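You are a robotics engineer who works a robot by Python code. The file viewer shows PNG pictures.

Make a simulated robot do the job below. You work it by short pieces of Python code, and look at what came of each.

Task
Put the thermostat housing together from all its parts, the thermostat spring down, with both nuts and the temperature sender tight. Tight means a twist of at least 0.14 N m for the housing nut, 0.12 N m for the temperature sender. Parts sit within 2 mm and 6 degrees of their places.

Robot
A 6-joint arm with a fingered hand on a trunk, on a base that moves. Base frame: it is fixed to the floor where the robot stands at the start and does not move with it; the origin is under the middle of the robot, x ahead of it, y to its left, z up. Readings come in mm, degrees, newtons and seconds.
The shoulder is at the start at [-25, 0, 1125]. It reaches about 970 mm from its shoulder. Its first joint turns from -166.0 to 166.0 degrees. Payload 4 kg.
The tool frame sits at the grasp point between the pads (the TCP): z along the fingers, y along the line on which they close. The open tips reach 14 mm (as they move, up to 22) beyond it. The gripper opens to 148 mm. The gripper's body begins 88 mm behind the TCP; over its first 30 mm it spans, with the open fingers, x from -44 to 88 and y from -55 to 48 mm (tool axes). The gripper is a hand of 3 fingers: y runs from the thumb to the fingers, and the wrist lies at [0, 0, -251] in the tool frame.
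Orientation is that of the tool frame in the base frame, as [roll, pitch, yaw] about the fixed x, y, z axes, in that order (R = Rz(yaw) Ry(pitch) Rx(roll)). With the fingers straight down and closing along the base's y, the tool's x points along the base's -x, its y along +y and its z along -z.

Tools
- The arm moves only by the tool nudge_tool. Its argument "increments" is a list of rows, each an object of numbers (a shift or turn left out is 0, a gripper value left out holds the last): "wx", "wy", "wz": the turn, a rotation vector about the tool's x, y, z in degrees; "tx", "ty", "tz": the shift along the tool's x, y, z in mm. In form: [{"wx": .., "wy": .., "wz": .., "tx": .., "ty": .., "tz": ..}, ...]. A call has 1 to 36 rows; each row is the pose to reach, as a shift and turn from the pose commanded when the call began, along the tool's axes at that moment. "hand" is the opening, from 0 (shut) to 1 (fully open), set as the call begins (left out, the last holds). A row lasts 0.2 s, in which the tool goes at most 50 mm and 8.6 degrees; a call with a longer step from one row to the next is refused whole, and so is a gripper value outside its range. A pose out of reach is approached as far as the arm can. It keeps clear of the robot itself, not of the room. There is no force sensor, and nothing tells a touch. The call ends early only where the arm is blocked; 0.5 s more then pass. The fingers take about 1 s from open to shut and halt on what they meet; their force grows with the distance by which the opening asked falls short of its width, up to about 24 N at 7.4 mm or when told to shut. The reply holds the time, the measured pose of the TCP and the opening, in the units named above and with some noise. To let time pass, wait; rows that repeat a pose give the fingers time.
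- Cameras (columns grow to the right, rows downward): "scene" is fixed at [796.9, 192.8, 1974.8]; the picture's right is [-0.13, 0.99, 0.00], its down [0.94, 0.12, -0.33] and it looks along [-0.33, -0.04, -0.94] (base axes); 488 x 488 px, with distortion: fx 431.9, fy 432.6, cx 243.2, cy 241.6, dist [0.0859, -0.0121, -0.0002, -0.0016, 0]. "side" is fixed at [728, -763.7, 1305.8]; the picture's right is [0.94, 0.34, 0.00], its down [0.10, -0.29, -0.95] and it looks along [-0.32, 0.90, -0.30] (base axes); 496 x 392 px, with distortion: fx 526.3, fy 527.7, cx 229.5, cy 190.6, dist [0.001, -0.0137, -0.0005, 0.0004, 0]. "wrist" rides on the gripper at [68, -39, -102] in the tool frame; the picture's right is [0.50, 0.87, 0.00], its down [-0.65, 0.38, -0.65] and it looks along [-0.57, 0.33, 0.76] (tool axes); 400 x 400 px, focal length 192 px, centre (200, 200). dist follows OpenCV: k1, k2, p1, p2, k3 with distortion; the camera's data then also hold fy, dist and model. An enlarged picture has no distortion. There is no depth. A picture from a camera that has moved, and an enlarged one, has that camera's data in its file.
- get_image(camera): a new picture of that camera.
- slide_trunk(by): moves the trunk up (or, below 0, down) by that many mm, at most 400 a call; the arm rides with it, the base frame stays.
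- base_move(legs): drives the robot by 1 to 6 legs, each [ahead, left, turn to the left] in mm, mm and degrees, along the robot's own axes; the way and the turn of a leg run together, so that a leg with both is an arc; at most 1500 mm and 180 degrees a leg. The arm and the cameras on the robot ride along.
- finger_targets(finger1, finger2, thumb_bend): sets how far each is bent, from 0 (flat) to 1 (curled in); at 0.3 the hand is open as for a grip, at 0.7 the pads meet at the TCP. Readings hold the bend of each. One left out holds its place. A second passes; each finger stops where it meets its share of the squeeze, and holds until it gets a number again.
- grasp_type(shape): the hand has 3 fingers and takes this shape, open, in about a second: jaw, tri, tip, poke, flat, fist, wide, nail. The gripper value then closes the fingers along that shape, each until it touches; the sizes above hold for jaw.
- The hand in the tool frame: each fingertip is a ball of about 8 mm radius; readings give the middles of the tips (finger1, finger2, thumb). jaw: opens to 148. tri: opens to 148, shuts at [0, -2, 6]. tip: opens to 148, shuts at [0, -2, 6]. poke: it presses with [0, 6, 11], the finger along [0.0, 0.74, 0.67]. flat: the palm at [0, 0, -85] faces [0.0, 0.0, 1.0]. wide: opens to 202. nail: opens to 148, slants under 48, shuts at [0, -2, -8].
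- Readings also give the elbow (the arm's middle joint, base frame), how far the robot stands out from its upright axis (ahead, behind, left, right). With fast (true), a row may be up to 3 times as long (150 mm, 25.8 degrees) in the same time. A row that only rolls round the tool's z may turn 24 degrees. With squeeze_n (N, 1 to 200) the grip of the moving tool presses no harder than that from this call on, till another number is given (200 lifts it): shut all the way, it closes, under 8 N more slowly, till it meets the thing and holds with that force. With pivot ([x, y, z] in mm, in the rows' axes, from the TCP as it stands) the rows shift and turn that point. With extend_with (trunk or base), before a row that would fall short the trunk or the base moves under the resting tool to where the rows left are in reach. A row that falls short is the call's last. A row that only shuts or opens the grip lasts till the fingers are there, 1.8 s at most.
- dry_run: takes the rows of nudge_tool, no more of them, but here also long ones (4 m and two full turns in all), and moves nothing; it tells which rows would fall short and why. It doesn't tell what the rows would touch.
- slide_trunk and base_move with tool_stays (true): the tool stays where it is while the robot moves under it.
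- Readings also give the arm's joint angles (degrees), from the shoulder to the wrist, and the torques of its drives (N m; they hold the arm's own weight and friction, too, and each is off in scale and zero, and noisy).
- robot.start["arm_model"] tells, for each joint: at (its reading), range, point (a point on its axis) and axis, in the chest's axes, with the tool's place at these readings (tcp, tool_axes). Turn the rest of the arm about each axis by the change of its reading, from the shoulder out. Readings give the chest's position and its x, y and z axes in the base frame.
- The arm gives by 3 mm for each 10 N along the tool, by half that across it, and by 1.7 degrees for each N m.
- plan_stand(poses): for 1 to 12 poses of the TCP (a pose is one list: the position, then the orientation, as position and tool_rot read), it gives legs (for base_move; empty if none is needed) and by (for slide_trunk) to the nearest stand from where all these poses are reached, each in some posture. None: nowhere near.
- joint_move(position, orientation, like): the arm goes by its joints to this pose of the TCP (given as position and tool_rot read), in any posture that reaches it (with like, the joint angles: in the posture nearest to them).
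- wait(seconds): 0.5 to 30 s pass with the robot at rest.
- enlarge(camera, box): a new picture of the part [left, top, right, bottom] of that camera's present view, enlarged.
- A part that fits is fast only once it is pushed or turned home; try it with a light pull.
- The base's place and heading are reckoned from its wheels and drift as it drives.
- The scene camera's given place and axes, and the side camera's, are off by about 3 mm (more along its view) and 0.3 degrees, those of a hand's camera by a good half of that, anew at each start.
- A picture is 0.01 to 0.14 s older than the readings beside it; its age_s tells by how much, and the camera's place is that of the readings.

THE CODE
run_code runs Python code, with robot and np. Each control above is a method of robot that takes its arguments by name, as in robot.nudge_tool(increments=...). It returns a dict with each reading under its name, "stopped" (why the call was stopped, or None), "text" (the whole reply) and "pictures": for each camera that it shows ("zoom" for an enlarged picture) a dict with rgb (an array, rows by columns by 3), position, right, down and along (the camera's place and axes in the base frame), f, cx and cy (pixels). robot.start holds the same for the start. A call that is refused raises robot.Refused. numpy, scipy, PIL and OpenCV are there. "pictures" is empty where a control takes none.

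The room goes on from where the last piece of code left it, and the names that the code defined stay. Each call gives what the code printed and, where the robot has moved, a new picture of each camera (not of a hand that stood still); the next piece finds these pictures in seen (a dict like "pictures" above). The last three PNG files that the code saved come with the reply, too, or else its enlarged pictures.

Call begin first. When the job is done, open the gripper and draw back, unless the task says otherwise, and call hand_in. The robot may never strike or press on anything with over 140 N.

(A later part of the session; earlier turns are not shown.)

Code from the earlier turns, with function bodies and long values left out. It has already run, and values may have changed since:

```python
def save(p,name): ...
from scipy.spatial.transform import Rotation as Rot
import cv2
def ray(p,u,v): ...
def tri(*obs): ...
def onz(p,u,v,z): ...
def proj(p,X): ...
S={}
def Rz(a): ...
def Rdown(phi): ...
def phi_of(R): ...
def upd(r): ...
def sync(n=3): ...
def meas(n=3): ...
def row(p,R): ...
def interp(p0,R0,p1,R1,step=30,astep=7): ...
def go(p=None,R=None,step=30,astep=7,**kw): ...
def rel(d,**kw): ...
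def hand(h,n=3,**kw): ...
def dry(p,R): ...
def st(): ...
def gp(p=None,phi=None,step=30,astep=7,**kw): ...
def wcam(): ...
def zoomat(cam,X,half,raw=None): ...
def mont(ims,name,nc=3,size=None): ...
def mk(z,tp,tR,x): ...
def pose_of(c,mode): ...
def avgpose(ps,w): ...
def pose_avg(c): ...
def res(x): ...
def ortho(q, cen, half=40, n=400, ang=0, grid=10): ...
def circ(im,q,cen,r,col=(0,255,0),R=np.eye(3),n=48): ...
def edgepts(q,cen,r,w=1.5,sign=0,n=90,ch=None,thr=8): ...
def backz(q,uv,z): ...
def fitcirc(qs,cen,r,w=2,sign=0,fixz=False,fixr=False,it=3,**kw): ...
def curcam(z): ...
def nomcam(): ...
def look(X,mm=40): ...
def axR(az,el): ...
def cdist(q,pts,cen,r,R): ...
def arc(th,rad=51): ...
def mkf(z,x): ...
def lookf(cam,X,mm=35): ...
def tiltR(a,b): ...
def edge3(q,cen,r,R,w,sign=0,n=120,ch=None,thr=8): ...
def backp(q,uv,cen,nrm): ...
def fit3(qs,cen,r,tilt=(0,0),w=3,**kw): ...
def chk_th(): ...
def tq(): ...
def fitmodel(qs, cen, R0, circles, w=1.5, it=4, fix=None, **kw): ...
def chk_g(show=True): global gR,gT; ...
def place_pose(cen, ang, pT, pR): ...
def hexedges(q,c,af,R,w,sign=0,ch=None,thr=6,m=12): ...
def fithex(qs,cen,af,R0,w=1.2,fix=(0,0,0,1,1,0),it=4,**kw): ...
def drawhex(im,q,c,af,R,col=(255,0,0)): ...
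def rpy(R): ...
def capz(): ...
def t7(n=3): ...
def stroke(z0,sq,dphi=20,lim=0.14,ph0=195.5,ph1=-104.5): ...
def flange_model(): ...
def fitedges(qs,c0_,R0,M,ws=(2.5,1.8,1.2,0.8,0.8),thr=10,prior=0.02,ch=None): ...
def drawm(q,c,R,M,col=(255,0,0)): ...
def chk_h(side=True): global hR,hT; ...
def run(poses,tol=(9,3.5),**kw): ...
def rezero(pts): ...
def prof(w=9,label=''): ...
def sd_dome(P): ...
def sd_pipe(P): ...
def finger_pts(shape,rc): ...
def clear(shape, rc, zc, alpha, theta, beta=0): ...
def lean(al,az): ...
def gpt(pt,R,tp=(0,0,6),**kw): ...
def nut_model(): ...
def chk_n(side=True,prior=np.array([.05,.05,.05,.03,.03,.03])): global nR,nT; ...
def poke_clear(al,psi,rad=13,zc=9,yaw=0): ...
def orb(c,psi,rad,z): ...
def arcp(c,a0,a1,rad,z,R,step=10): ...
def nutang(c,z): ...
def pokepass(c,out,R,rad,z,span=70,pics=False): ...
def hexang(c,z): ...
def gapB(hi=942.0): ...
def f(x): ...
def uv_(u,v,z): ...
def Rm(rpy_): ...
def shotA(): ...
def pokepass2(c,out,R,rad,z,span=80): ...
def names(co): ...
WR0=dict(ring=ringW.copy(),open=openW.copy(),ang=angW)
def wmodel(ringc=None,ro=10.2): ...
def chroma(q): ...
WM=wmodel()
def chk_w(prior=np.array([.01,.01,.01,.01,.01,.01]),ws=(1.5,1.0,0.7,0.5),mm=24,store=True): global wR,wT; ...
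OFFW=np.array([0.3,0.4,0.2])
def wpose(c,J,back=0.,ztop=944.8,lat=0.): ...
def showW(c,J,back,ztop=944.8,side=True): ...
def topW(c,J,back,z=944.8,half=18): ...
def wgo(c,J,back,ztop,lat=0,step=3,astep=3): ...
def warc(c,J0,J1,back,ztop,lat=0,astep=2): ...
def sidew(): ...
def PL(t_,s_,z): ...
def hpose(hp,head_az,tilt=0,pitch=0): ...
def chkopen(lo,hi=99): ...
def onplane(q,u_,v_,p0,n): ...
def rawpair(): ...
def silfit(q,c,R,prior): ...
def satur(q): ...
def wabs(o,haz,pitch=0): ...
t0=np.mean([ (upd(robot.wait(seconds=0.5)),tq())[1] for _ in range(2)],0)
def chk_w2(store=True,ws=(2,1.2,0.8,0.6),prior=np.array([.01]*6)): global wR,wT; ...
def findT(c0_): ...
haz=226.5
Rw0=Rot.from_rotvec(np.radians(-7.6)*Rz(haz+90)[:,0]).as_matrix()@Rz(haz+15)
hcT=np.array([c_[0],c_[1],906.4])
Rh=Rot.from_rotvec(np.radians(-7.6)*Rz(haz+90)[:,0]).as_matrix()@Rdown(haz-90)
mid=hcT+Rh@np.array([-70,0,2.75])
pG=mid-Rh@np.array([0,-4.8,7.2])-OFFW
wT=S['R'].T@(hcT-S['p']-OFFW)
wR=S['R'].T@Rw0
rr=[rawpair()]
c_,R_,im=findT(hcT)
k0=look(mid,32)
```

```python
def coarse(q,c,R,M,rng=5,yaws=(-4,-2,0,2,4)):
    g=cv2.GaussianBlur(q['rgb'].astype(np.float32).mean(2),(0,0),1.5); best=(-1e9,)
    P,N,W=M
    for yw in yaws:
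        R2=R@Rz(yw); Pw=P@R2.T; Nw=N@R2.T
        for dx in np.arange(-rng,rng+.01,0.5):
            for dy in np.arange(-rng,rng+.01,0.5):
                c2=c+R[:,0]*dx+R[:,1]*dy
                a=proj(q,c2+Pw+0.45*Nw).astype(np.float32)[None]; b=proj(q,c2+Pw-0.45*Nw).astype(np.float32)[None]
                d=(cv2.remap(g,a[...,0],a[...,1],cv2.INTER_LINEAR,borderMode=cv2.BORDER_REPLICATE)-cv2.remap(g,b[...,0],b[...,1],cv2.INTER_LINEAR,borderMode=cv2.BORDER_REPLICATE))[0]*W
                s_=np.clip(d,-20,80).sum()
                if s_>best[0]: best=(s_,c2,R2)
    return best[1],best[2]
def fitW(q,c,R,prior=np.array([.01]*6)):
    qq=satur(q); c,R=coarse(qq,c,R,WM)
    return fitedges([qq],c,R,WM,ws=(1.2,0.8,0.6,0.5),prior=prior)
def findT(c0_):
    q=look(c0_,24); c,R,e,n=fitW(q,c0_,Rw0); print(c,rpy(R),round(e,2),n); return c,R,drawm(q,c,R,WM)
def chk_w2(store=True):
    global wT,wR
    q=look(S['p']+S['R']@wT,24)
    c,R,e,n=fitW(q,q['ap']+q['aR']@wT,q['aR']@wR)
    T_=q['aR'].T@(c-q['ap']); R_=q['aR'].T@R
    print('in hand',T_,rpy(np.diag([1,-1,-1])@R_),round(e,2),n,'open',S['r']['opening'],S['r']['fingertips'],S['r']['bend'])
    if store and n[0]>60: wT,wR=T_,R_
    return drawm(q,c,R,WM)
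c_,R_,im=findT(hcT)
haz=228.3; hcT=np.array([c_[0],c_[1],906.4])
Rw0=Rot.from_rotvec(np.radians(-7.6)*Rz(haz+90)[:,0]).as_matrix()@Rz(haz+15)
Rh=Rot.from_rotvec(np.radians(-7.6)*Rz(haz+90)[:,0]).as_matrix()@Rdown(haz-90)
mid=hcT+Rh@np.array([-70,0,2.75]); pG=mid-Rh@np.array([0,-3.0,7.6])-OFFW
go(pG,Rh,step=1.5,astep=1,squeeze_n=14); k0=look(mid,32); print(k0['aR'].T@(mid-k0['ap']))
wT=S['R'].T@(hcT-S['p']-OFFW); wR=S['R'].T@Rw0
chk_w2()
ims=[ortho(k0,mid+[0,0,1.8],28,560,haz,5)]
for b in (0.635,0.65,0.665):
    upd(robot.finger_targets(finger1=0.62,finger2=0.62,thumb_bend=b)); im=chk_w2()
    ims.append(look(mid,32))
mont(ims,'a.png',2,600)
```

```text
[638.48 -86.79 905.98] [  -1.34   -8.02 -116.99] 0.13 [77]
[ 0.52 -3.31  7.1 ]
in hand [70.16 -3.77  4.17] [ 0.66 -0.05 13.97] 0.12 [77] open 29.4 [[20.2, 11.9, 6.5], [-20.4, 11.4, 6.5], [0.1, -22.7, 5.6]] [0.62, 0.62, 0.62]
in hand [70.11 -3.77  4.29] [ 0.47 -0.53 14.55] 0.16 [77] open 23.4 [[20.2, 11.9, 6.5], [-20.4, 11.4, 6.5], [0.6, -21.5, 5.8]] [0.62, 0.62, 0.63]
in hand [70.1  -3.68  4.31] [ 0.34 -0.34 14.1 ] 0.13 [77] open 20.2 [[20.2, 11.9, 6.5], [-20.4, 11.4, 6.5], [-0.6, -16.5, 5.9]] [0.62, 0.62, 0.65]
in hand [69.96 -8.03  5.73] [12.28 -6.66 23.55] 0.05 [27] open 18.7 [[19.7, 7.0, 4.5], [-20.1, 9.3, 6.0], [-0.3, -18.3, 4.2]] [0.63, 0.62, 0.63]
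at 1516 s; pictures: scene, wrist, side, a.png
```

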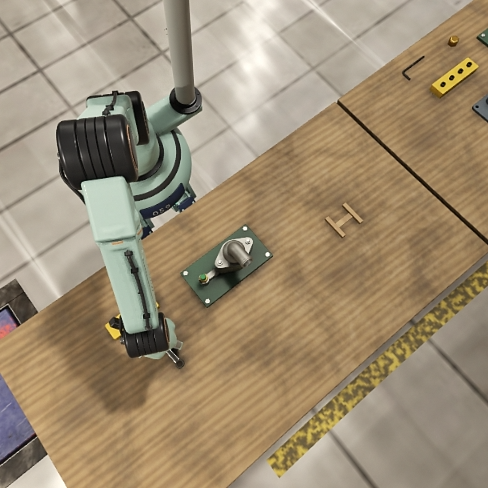

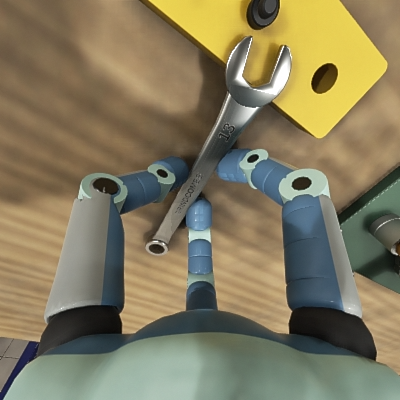

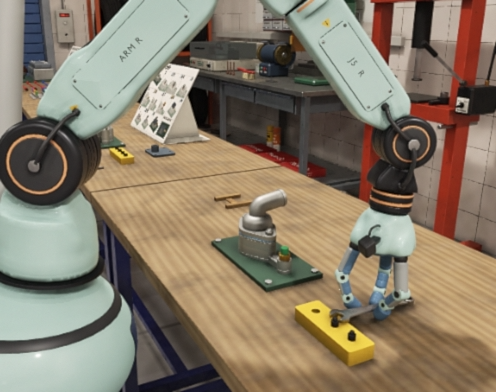

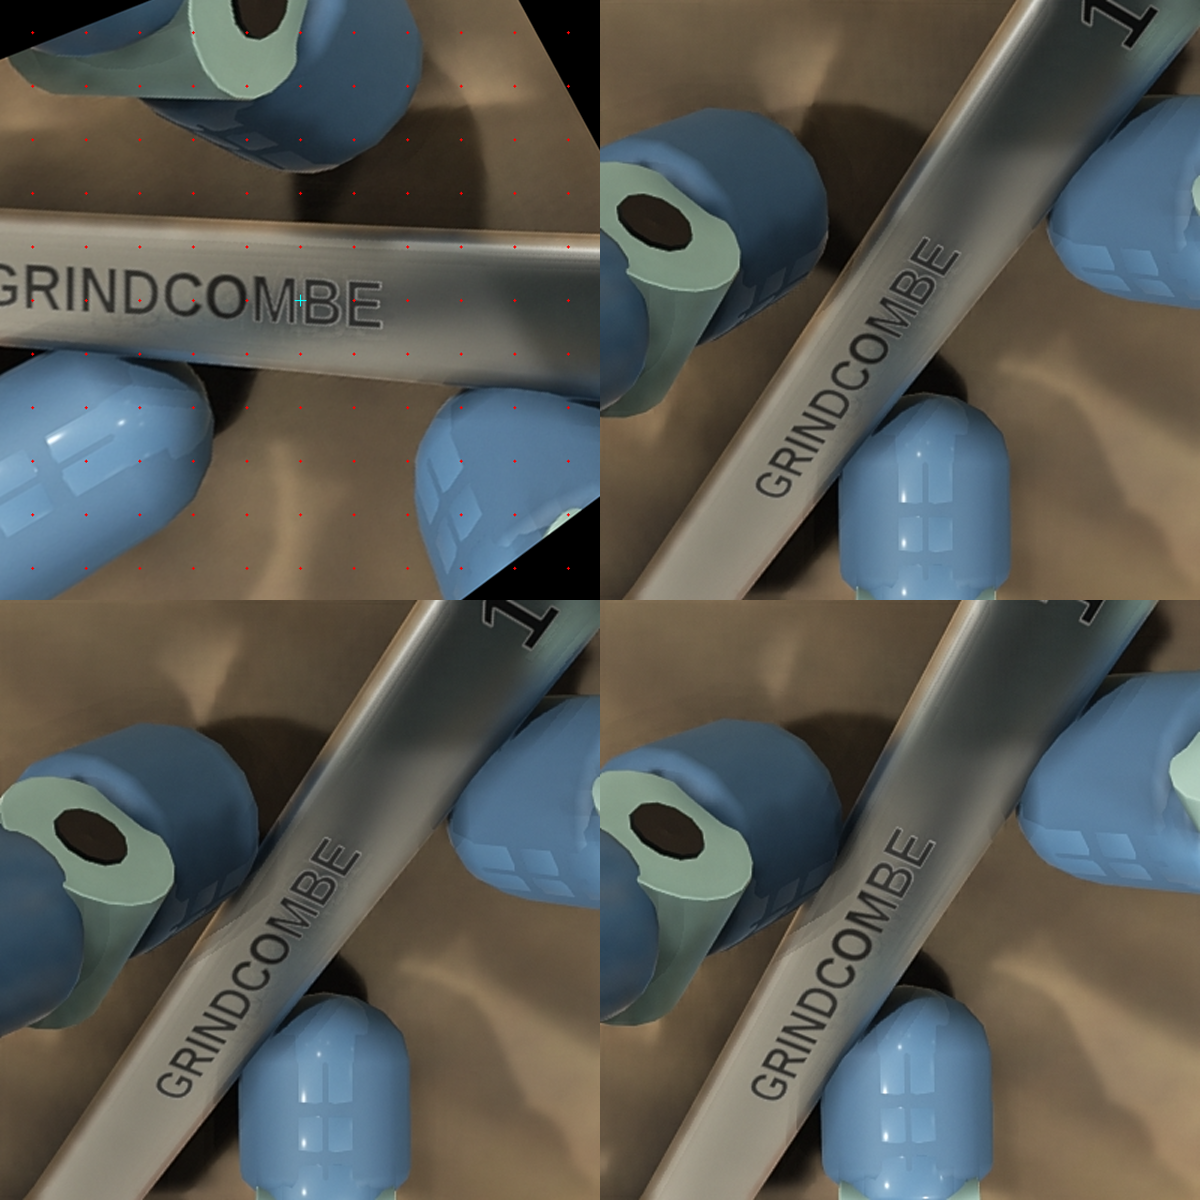

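```python
wT=np.array([69.9,-10.0,3.5]); wR=np.diag([1,-1,-1])@Rm([0,0,18.5])
chk_w2(); rr=[rawpair()]
rel([0,0,5],step=2); rr.append(rawpair()); chk_w2()
eY=Rz(haz-90)[:,0]
for k in range(2):
    for j in range(4):
        rel(eY*4+[0,0,3],step=3); rel(-eY*4-[0,0,3],step=3)
    rr.append(rawpair()); im=chk_w2()
mont([r_[0] for r_ in rr]+[r_[1] for r_ in rr],'a.png',4,400)
mont([lookf('side',mid,90),im],'b.png',2,700)
```

```text
in hand [ 70.19 -11.16   2.76] [-0.71 -0.07 18.97] 0.1 [77] open 18.7 [[19.7, 7.0, 4.5], [-20.1, 9.3, 6.0], [-0.3, -18.3, 4.2]] [0.63, 0.62, 0.63]
in hand [69.86 -7.61  9.15] [ 0.86 -0.88 14.88] 0.13 [77] open 18.2 [[20.7, 6.4, 4.0], [-20.1, 6.5, 5.7], [0.5, -19.3, 3.7]] [0.63, 0.63, 0.63]
in hand [70.8  -3.57 10.96] [ 0.52 -1.08 16.96] 0.12 [77] open 13.9 [[20.5, 10.9, 5.6], [-18.8, 11.7, 5.9], [-0.4, -10.3, 5.5]] [0.62, 0.62, 0.68]
in hand [72.26 -3.32 11.53] [ 0.66 -1.03 16.87] 0.13 [77] open 13.8 [[19.9, 10.4, 6.4], [-18.3, 12.7, 5.2], [-0.4, -10.3, 5.5]] [0.62, 0.62, 0.68]
at 1531 s; pictures: scene, wrist, side, a.png, b.png
```

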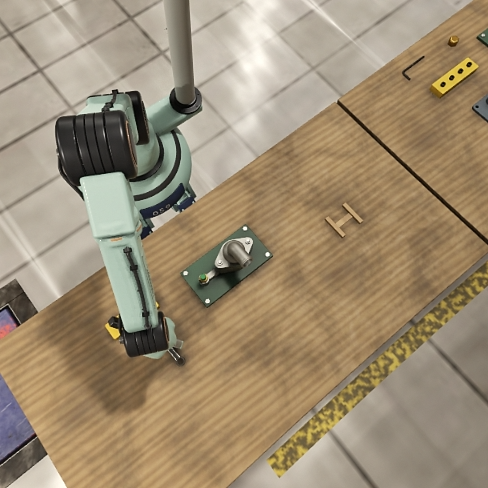

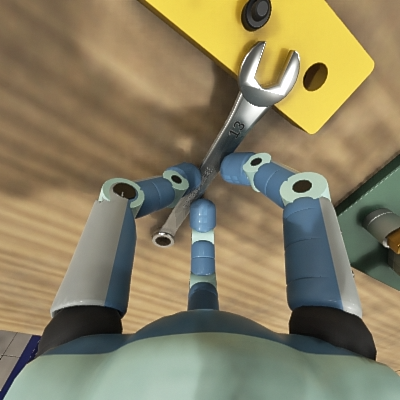

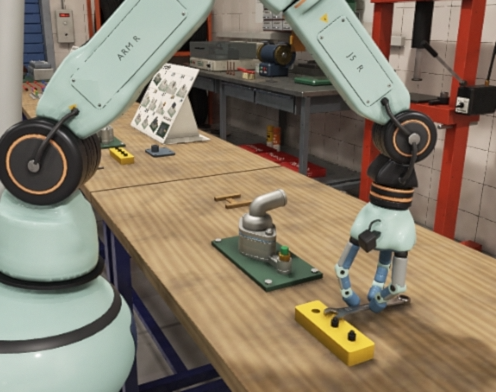

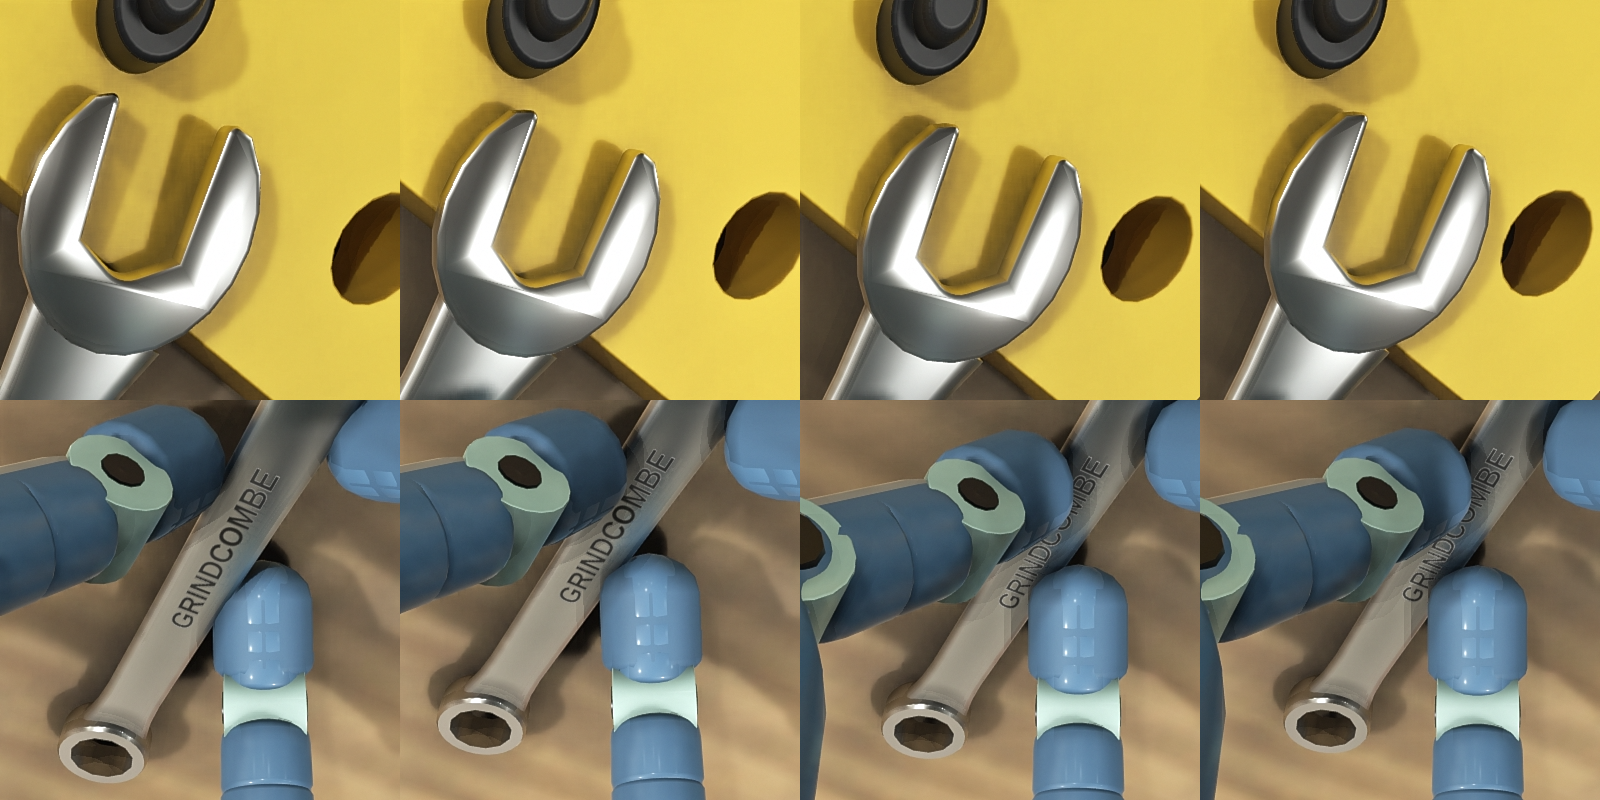

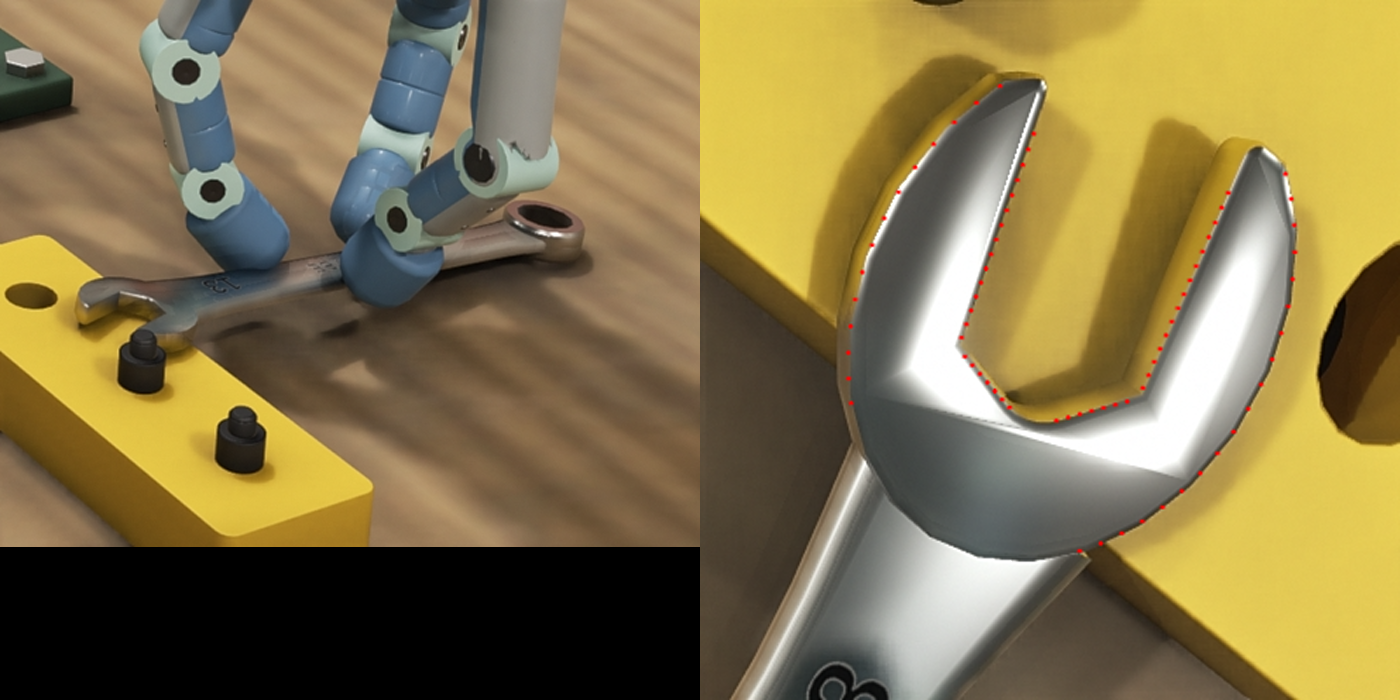

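```python
hand(0.2,n=6,squeeze_n=8)
def findT2():
    global hcT,haz,Rw0,Rh
    X=S['p']+S['R']@wT; q=look(X,24); c,R,e,n=fitW(q,q['ap']+q['aR']@wT,q['aR']@wR)
    hd=R@Rz(-15)[:,0]; print(c,rpy(R),round(e,2),n,'haz',np.degrees(np.arctan2(hd[1],hd[0]))%360)
    if n[0]<60: raise RuntimeError('fit')
    haz=np.degrees(np.arctan2(hd[1],hd[0]))%360+0.5; hcT=np.array([c[0],c[1],906.4])
    Rw0=Rot.from_rotvec(np.radians(-7.6)*Rz(haz+90)[:,0]).as_matrix()@Rz(haz+15)
    Rh=Rot.from_rotvec(np.radians(-7.6)*Rz(haz+90)[:,0]).as_matrix()@Rdown(haz-90)
findT2()
mid=hcT+Rh@np.array([-71,0,2.75]); pG=mid-Rh@np.array([0,-5.2,7.6])-OFFW
go(pG+[0,0,5],Rh,step=2,astep=1); go(pG,Rh,step=2,astep=1)
k0=look(mid,32); print(k0['aR'].T@(mid-k0['ap']))
wT=S['R'].T@(hcT-S['p']-OFFW); wR=S['R'].T@Rw0
chk_w2()
hand(0,n=10,squeeze_n=7); chk_w2(); rr=[rawpair()]
rel([0,0,6],step=2); rr.append(rawpair()); im=chk_w2()
mont([ortho(k0,mid+[0,0,1.8],28,560,haz,5),rr[1][1],lookf('side',mid,90),im],'b.png',2,600)
```

```text
[637.34 -90.23 906.7 ] [  -1.06   -8.28 -115.01] 0.12 [77] haz 229.82762500284903
[-1.04 -5.63  6.7 ]
in hand [70.29 -5.57  3.98] [ 0.77 -0.93 14.46] 0.12 [77] open 29.0 [[20.2, 12.3, 6.1], [-19.2, 12.1, 4.9], [-0.1, -22.4, 5.6]] [0.62, 0.62, 0.63]
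in hand [67.65 -4.84  6.21] [-10.73   3.41  24.74] 0.14 [41] open 14.2 [[1.7, 1.5, 2.8], [-9.9, 3.6, 3.4], [0.0, -13.3, 3.5]] [0.73, 0.7, 0.65]
in hand [69.19 -5.25 -1.57] [ 9.93  4.69 15.89] 0.05 [39] open 14.1 [[1.7, 1.5, 2.8], [-9.9, 3.6, 3.4], [0.0, -11.6, 2.9]] [0.73, 0.7, 0.65]
at 1538 s; pictures: scene, wrist, side, b.png
```

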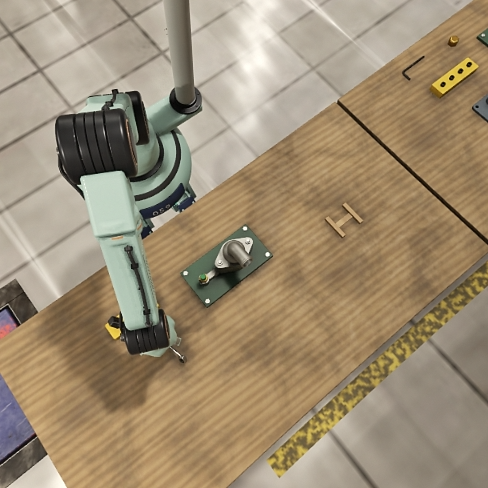

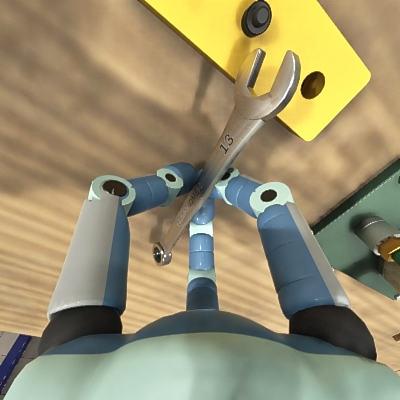

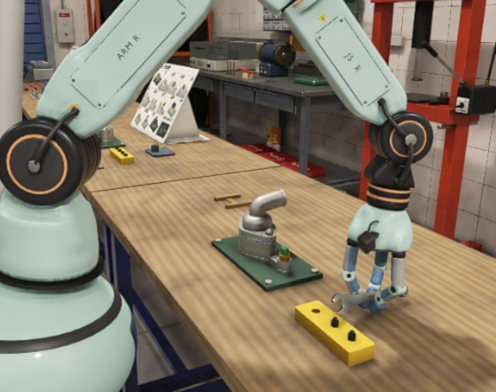

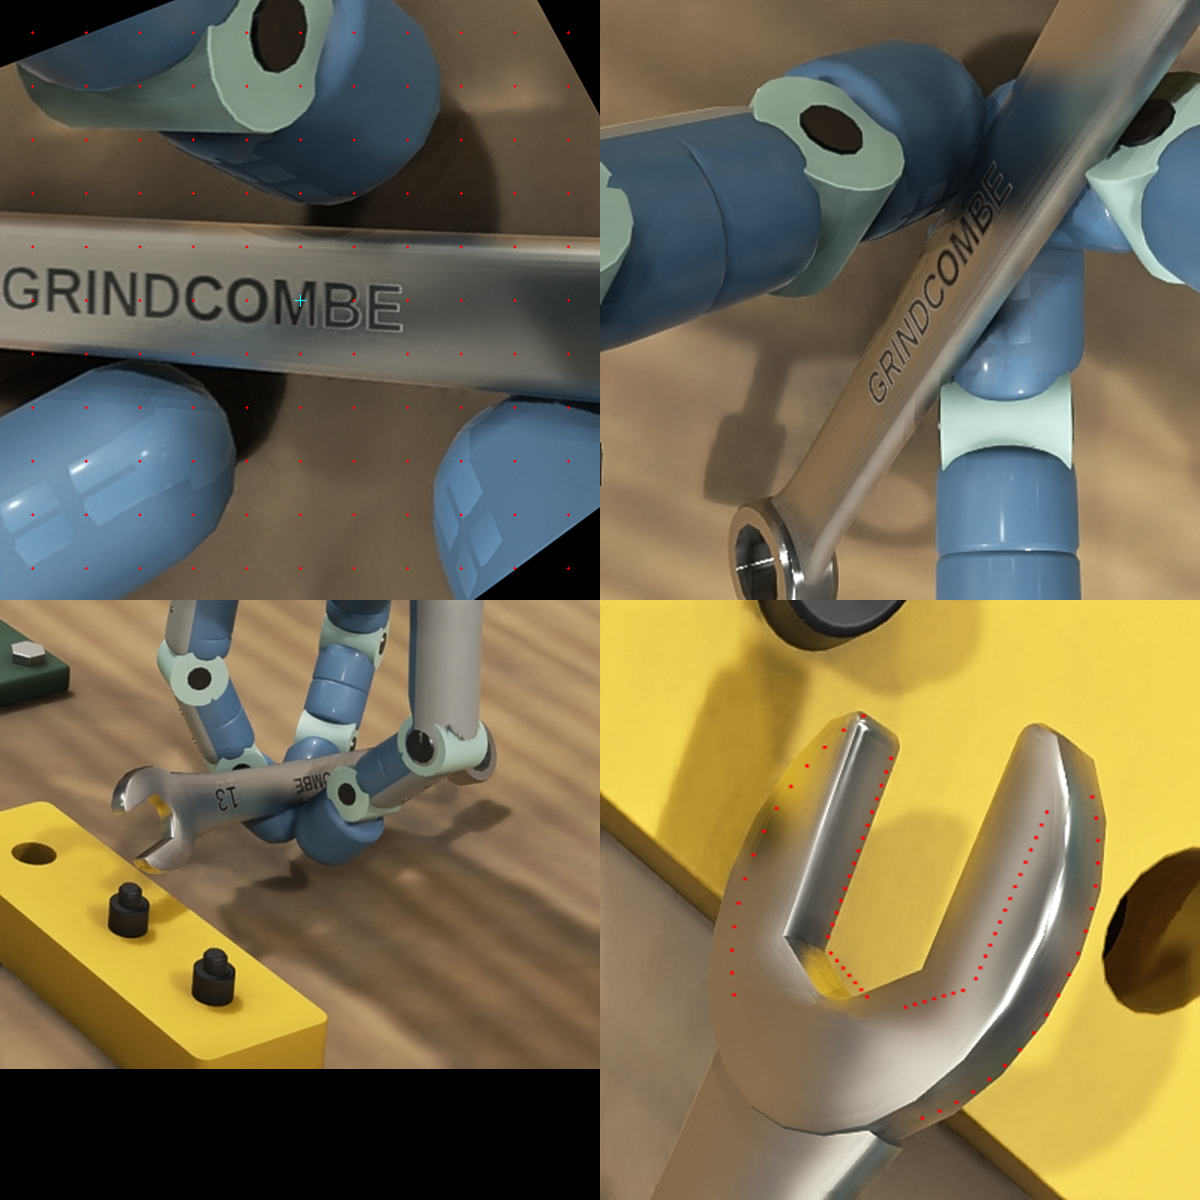

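```python
hand(0,n=6,squeeze_n=16); print(S['r']['opening'],S['r']['fingertips'])
rel([0,0,8],step=2); print(S['r']['opening'],S['r']['fingertips'])
upd(robot.wait(seconds=2)); print(S['r']['opening'],S['r']['fingertips'])
s1=lookf('side',mid+[0,0,15],100); k1=look(S['p']+S['R']@np.array([68,-4,0]),30); k2=look(S['p']+S['R']@np.array([-82,-4,-3]),25); k3=look(S['p'],35)
mont([s1,k1,k2,k3],'a.png',2,700)
```

```text
6.3 [[5.2, 1.2, 6.0], [-8.4, 5.2, 7.1], [0.1, -16.1, 6.0]]
6.6 [[4.8, 1.4, 4.9], [-6.2, 1.9, 5.1], [-0.1, -12.7, 5.0]]
6.6 [[4.8, 1.4, 4.9], [-6.2, 1.9, 5.1], [-0.1, -12.7, 5.0]]
at 1543 s; pictures: scene, wrist, side, a.png
```

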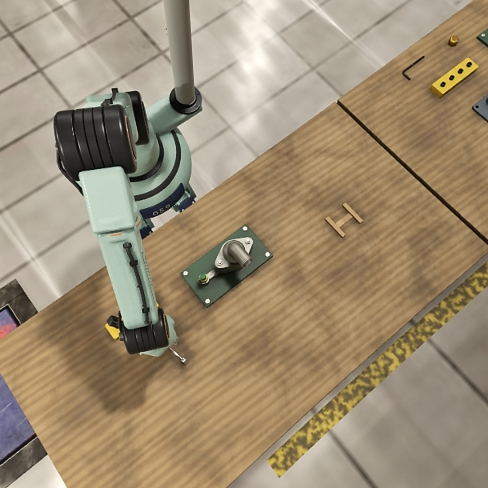

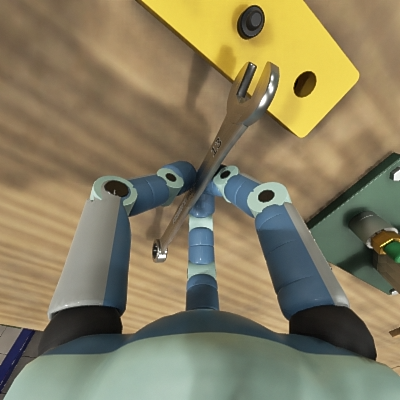

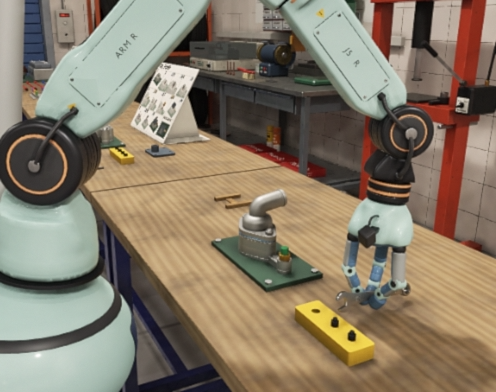

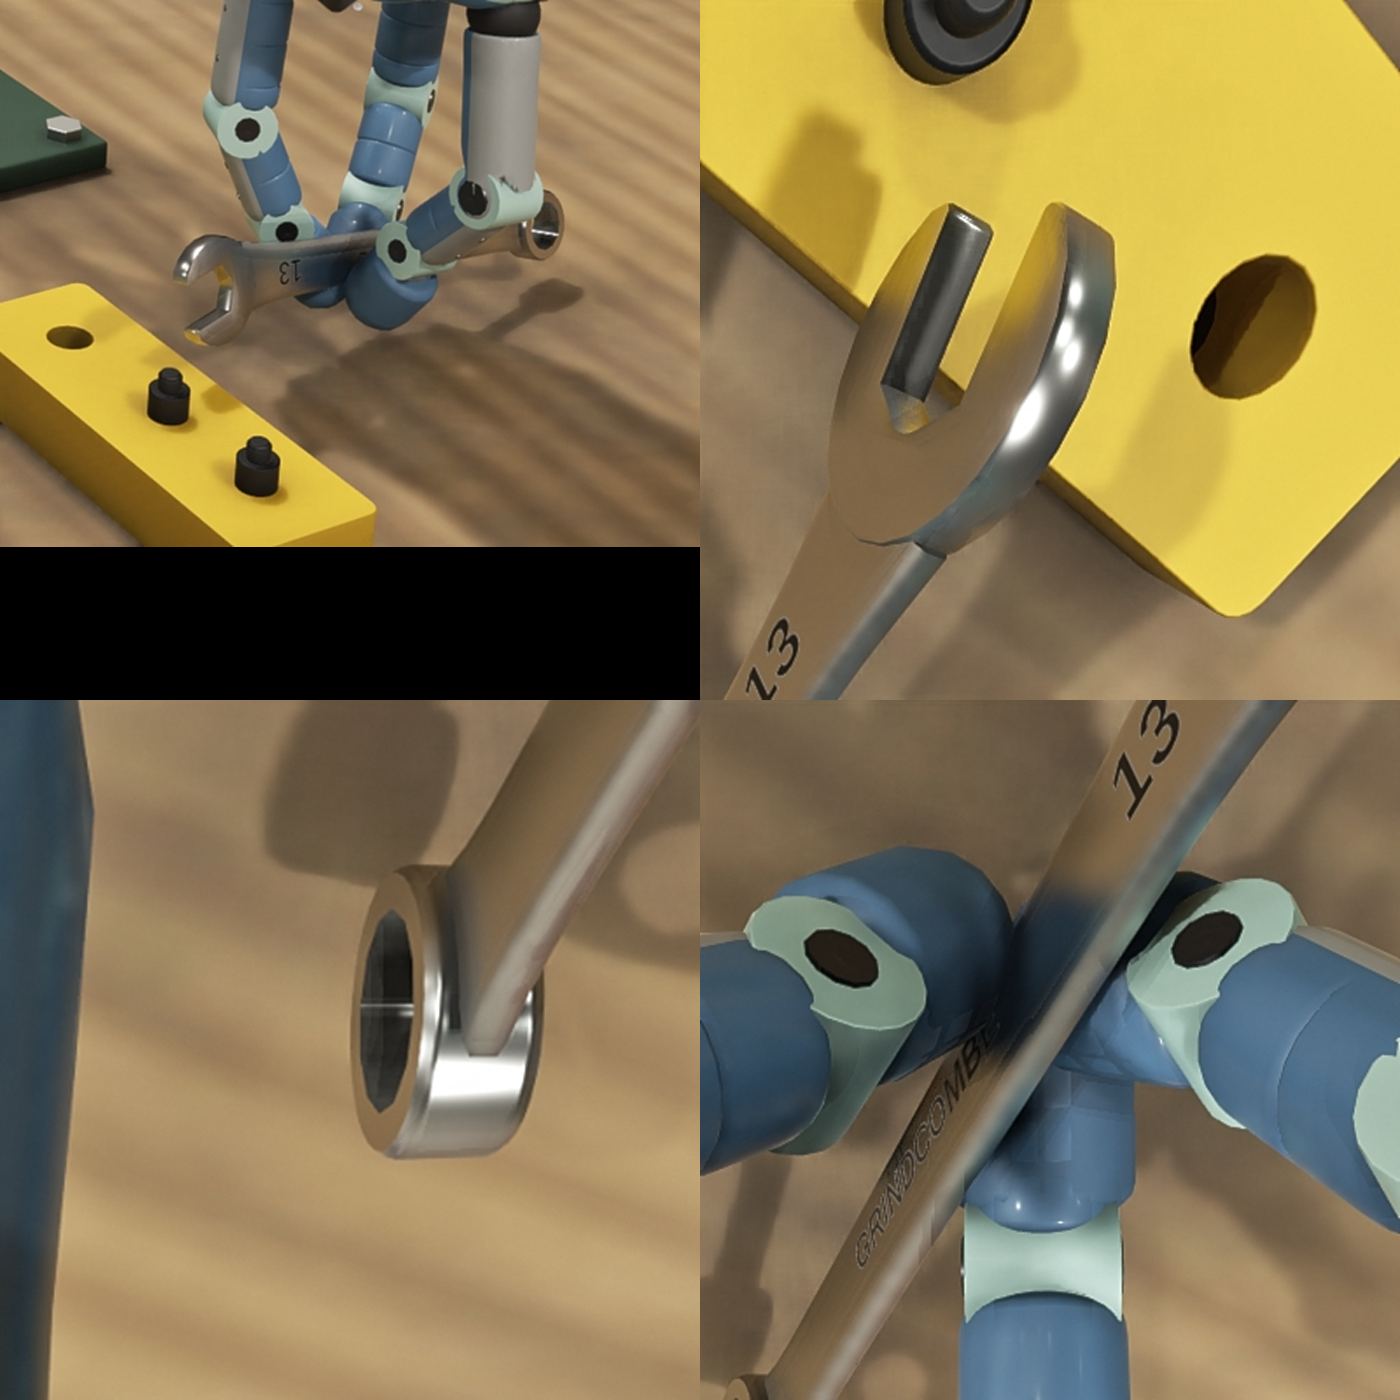

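```python
S['phi']=phi_of(S['R'])%360; print(S['phi'],S['p'])
rel(35*Rz(50)[:,0],step=8); chkopen(4.5,9)
gp([710,20,906],135,step=12,astep=3); chkopen(4.5,9)
gp([700,140,904],70,step=14,astep=5); chkopen(4.5,9)
gp([640,280,904],10,step=16,astep=5); chkopen(4.5,9)
# home: handle line through the old head centre
homeH=np.array([591.6,438.5,0.]); eHm=Rz(53.5)[:,0]; eYm=Rz(-36.5)[:,0]
pH=homeH-65*eHm+0*eYm
gp(np.r_[pH[:2],904],-36.5,step=14,astep=5); chkopen(4.5,9)
st()
s1=lookf('side',np.r_[pH[:2],900],110); k1=look(S['p']+S['R']@np.array([66,-4,0]),30)
mont([s1,k1],'a.png',2,800)
```

```text
140.32762500284903 [678.37 -32.64 915.62]
pos [553.2 386.4 902.4] err [ 0.26  0.15 -1.6 ] rerr [-0.3  0.1  0. ] phi -36.5 open 6.5 tips [[4.8, 1.4, 4.9], [-6.2, 1.9, 5.1], [-0.1, -12.7, 5.0]] q [-15.9, 47.4, 0.0, 68.1, -2.6, 57.4, 98.0]
at 1554 s; pictures: scene, wrist, side, a.png
```

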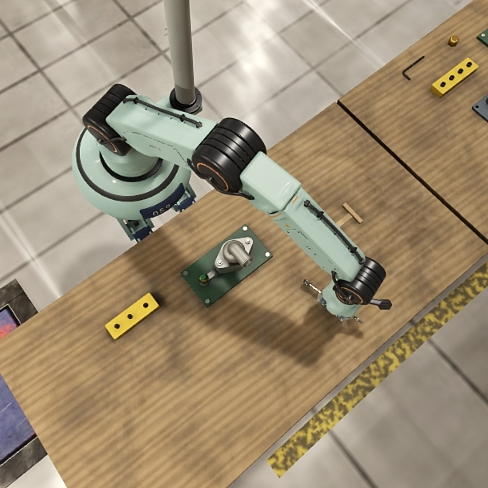

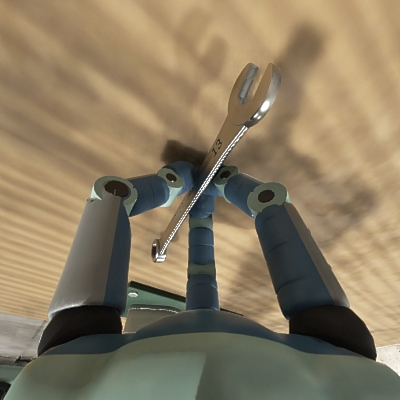

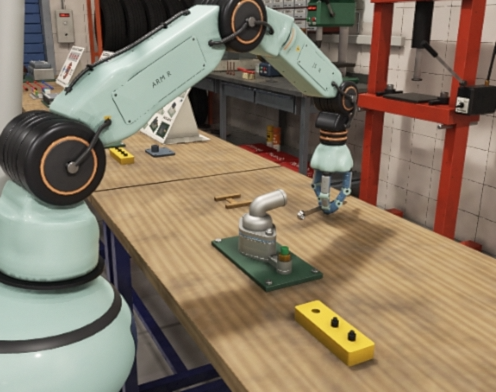

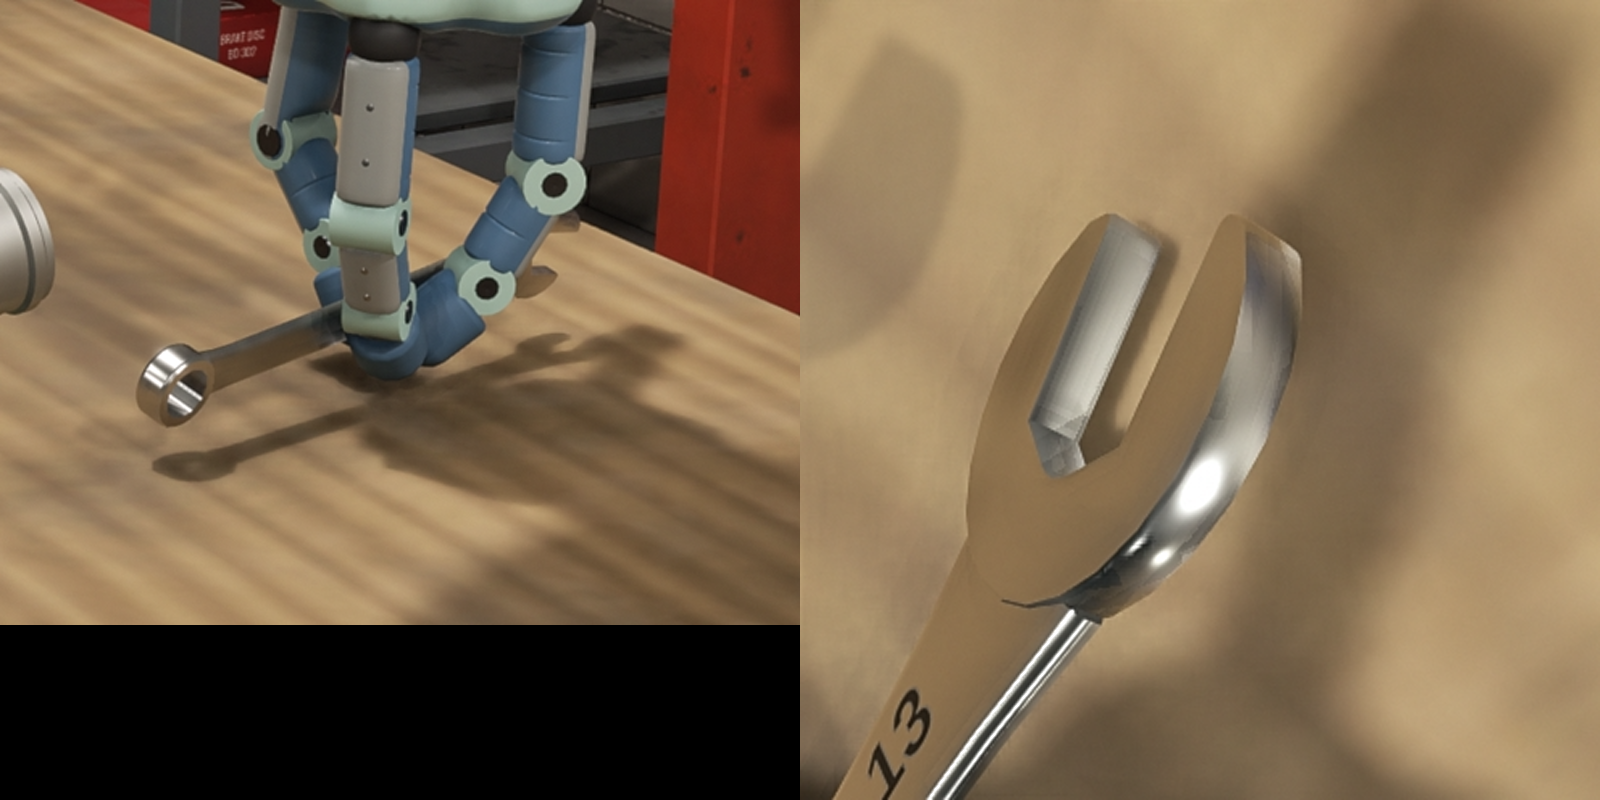

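```python
RL=lean(22,-36.5)@Rdown(-36.5)
go(np.r_[(pH+7*eYm)[:2],901],RL,step=4,astep=3)
t0=np.mean([ (upd(robot.wait(seconds=0.5)),tq())[1] for _ in range(2)],0)
for k in range(9):
    rel([0,0,-1.0],step=1); dt=tq()-t0
    if dt[1]+dt[3]>1.8: print('contact',S['p'],dt); break
rel([0,0,1.8],step=1)
ims=[lookf('side',np.r_[pH[:2],890],110)]
for h_,dz in ((0.085,0.3),(0.115,0.5),(0.15,0.7),(0.2,0.9)):
    rel([0,0,dz],step=1); hand(h_,n=5); print(h_,S['r']['opening'],np.round(tq()-t0,1)); ims.append(lookf('side',np.r_[pH[:2],890],110))
mont(ims,'a.png',3,520)
```

```text
contact [558.56 382.09 894.  ] [ 0.2   2.1  -0.07  0.76 -0.02 -0.26 -0.03]
0.085 11.7 [ 0.2  0.5  0.  -0.  -0.   0.   0. ]
0.115 12.7 [ 0.3  1.2 -0.   0.1 -0.2 -0.1  0. ]
0.15 21.9 [ 0.2  3.9  0.   1.8 -0.6 -0.   0. ]
0.2 31.0 [-0.2  4.3  0.1  1.7 -0.4 -0.1  0. ]
at 1569 s; pictures: scene, wrist, side, a.png
```

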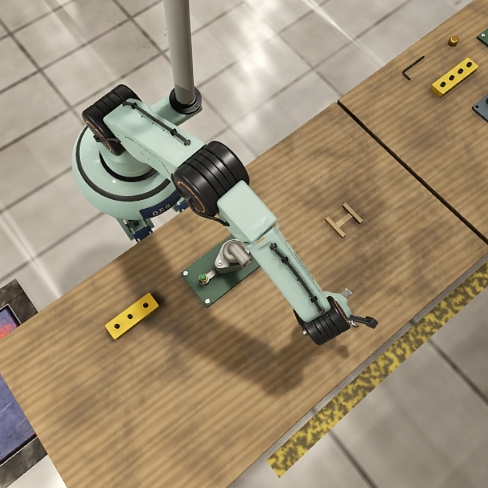

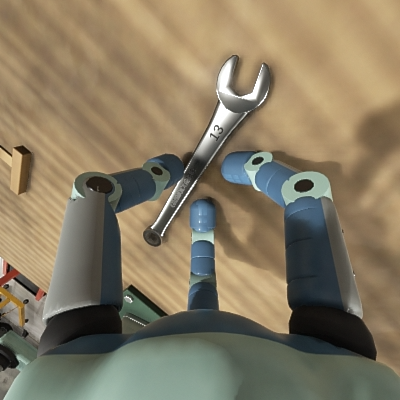

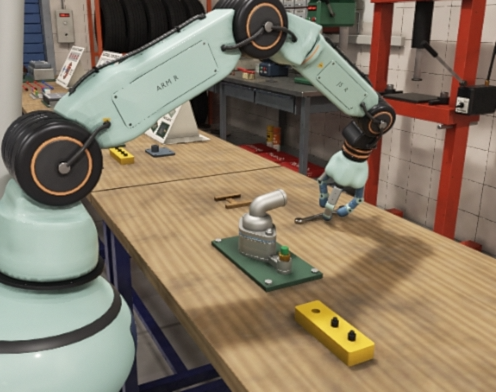

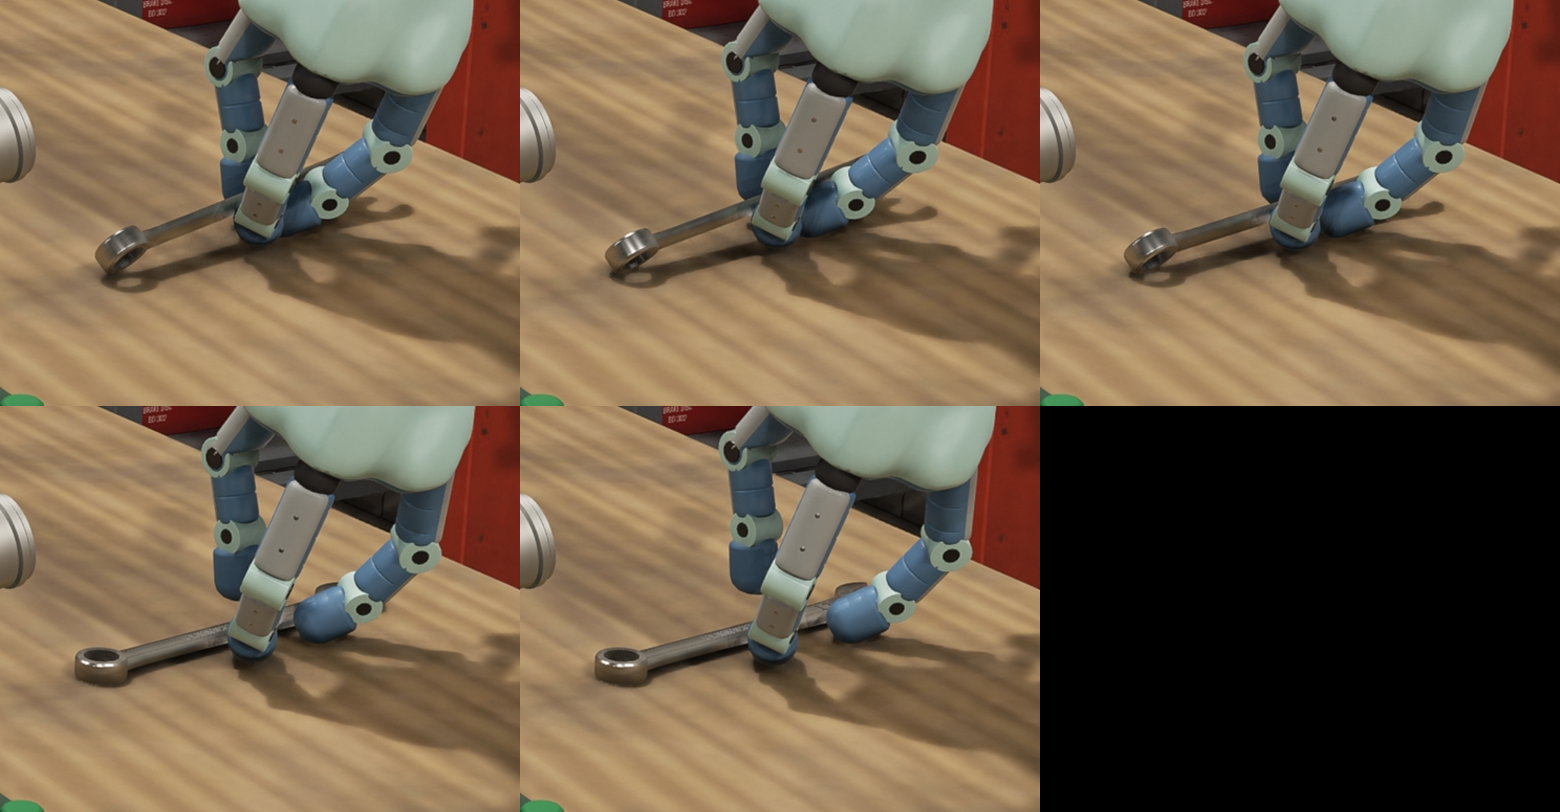

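```python
rel([0,0,30],step=6)
S['phi']=-36.5
gp([560,370,1040],-20,step=20)
gp([560,80,1050],100,step=25)
a1=lookf('scene',[548,380,885],120)
im=a1['rgb'].copy(); circ(im,a1,WR0['ring'],11); circ(im,a1,[591.6,438.5,884],15)
mont([im],'a.png',1,700)
import json
print(json.dumps(robot.start['arm_model']))
print(S['r']['text'])
```

```text
{"at": [44.99, 3.39, 0.0, 102.16, 5.79, 69.12, -136.82], "range": [[-164.0, 164.0], [-84.0, 118.0], [0.0, 0.0], [2.0, 147.0], [-164.0, 164.0], [-115.0, 115.0], [-172.0, 172.0]], "point": [[30.0, 0.0, -167.5], [30.0, 0.0, 0.0], [34.7, -4.7, 112.1], [72.5, -42.5, 371.5], [155.0, -125.0, 378.5], [315.1, -285.1, 315.5], [324.5, -285.1, 246.1]], "axis": [[0.0, 0.0, -1.0], [0.707, 0.7072, 0.0], [0.0, 0.0, 0.0], [0.707, 0.7072, 0.0], [0.6813, -0.6812, -0.2681], [0.7226, 0.6845, 0.0971], [0.1332, 0.0, -0.9911]], "slides": [false, false, false, false, false, false, false], "tcp": [348.5, -285.1, 67.0], "tool_axes": [[-0.9911, -0.0003, -0.1332], [-0.0003, 1.0, 0.0], [0.1332, 0.0, -0.9911]]}
time_s: 1576.5
position: [561.0, 81.4, 1049.6]
tool_rot: [179.7, 0.2, -170.1]
opening: 30.2
shape: jaw
bend: [0.62, 0.62, 0.61]
fingertips: [[19.8, 12.0, 5.9], [-20.3, 12.2, 5.9], [0.4, -23.1, 5.9]]
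joint angles: [7.8, 4.0, 0.0, 116.6, 1.5, 51.8, -64.3]
joint torques: [-0.19, -11.12, -0.11, -5.95, -0.1, 0.14, 0.08]
elbow: [323.1, -95.5, 1484.2]
joints allow a turn about the tool's z of: [230.0, -100.0]
trunk travel left (down, up): [-275.0, 42.0]
robot x, y, heading: [250.0, -148.9, 44.2]
stands out: [445.0, 278.0, 331.0, 260.0]
chest position: [212.8, -186.1, 1129.6]
chest axes: [[0.7088, 0.6928, -0.1327], [-0.699, 0.7151, 0.0], [0.095, 0.0928, 0.9912]]
at 1576 s; pictures: scene, wrist, side, a.png
```

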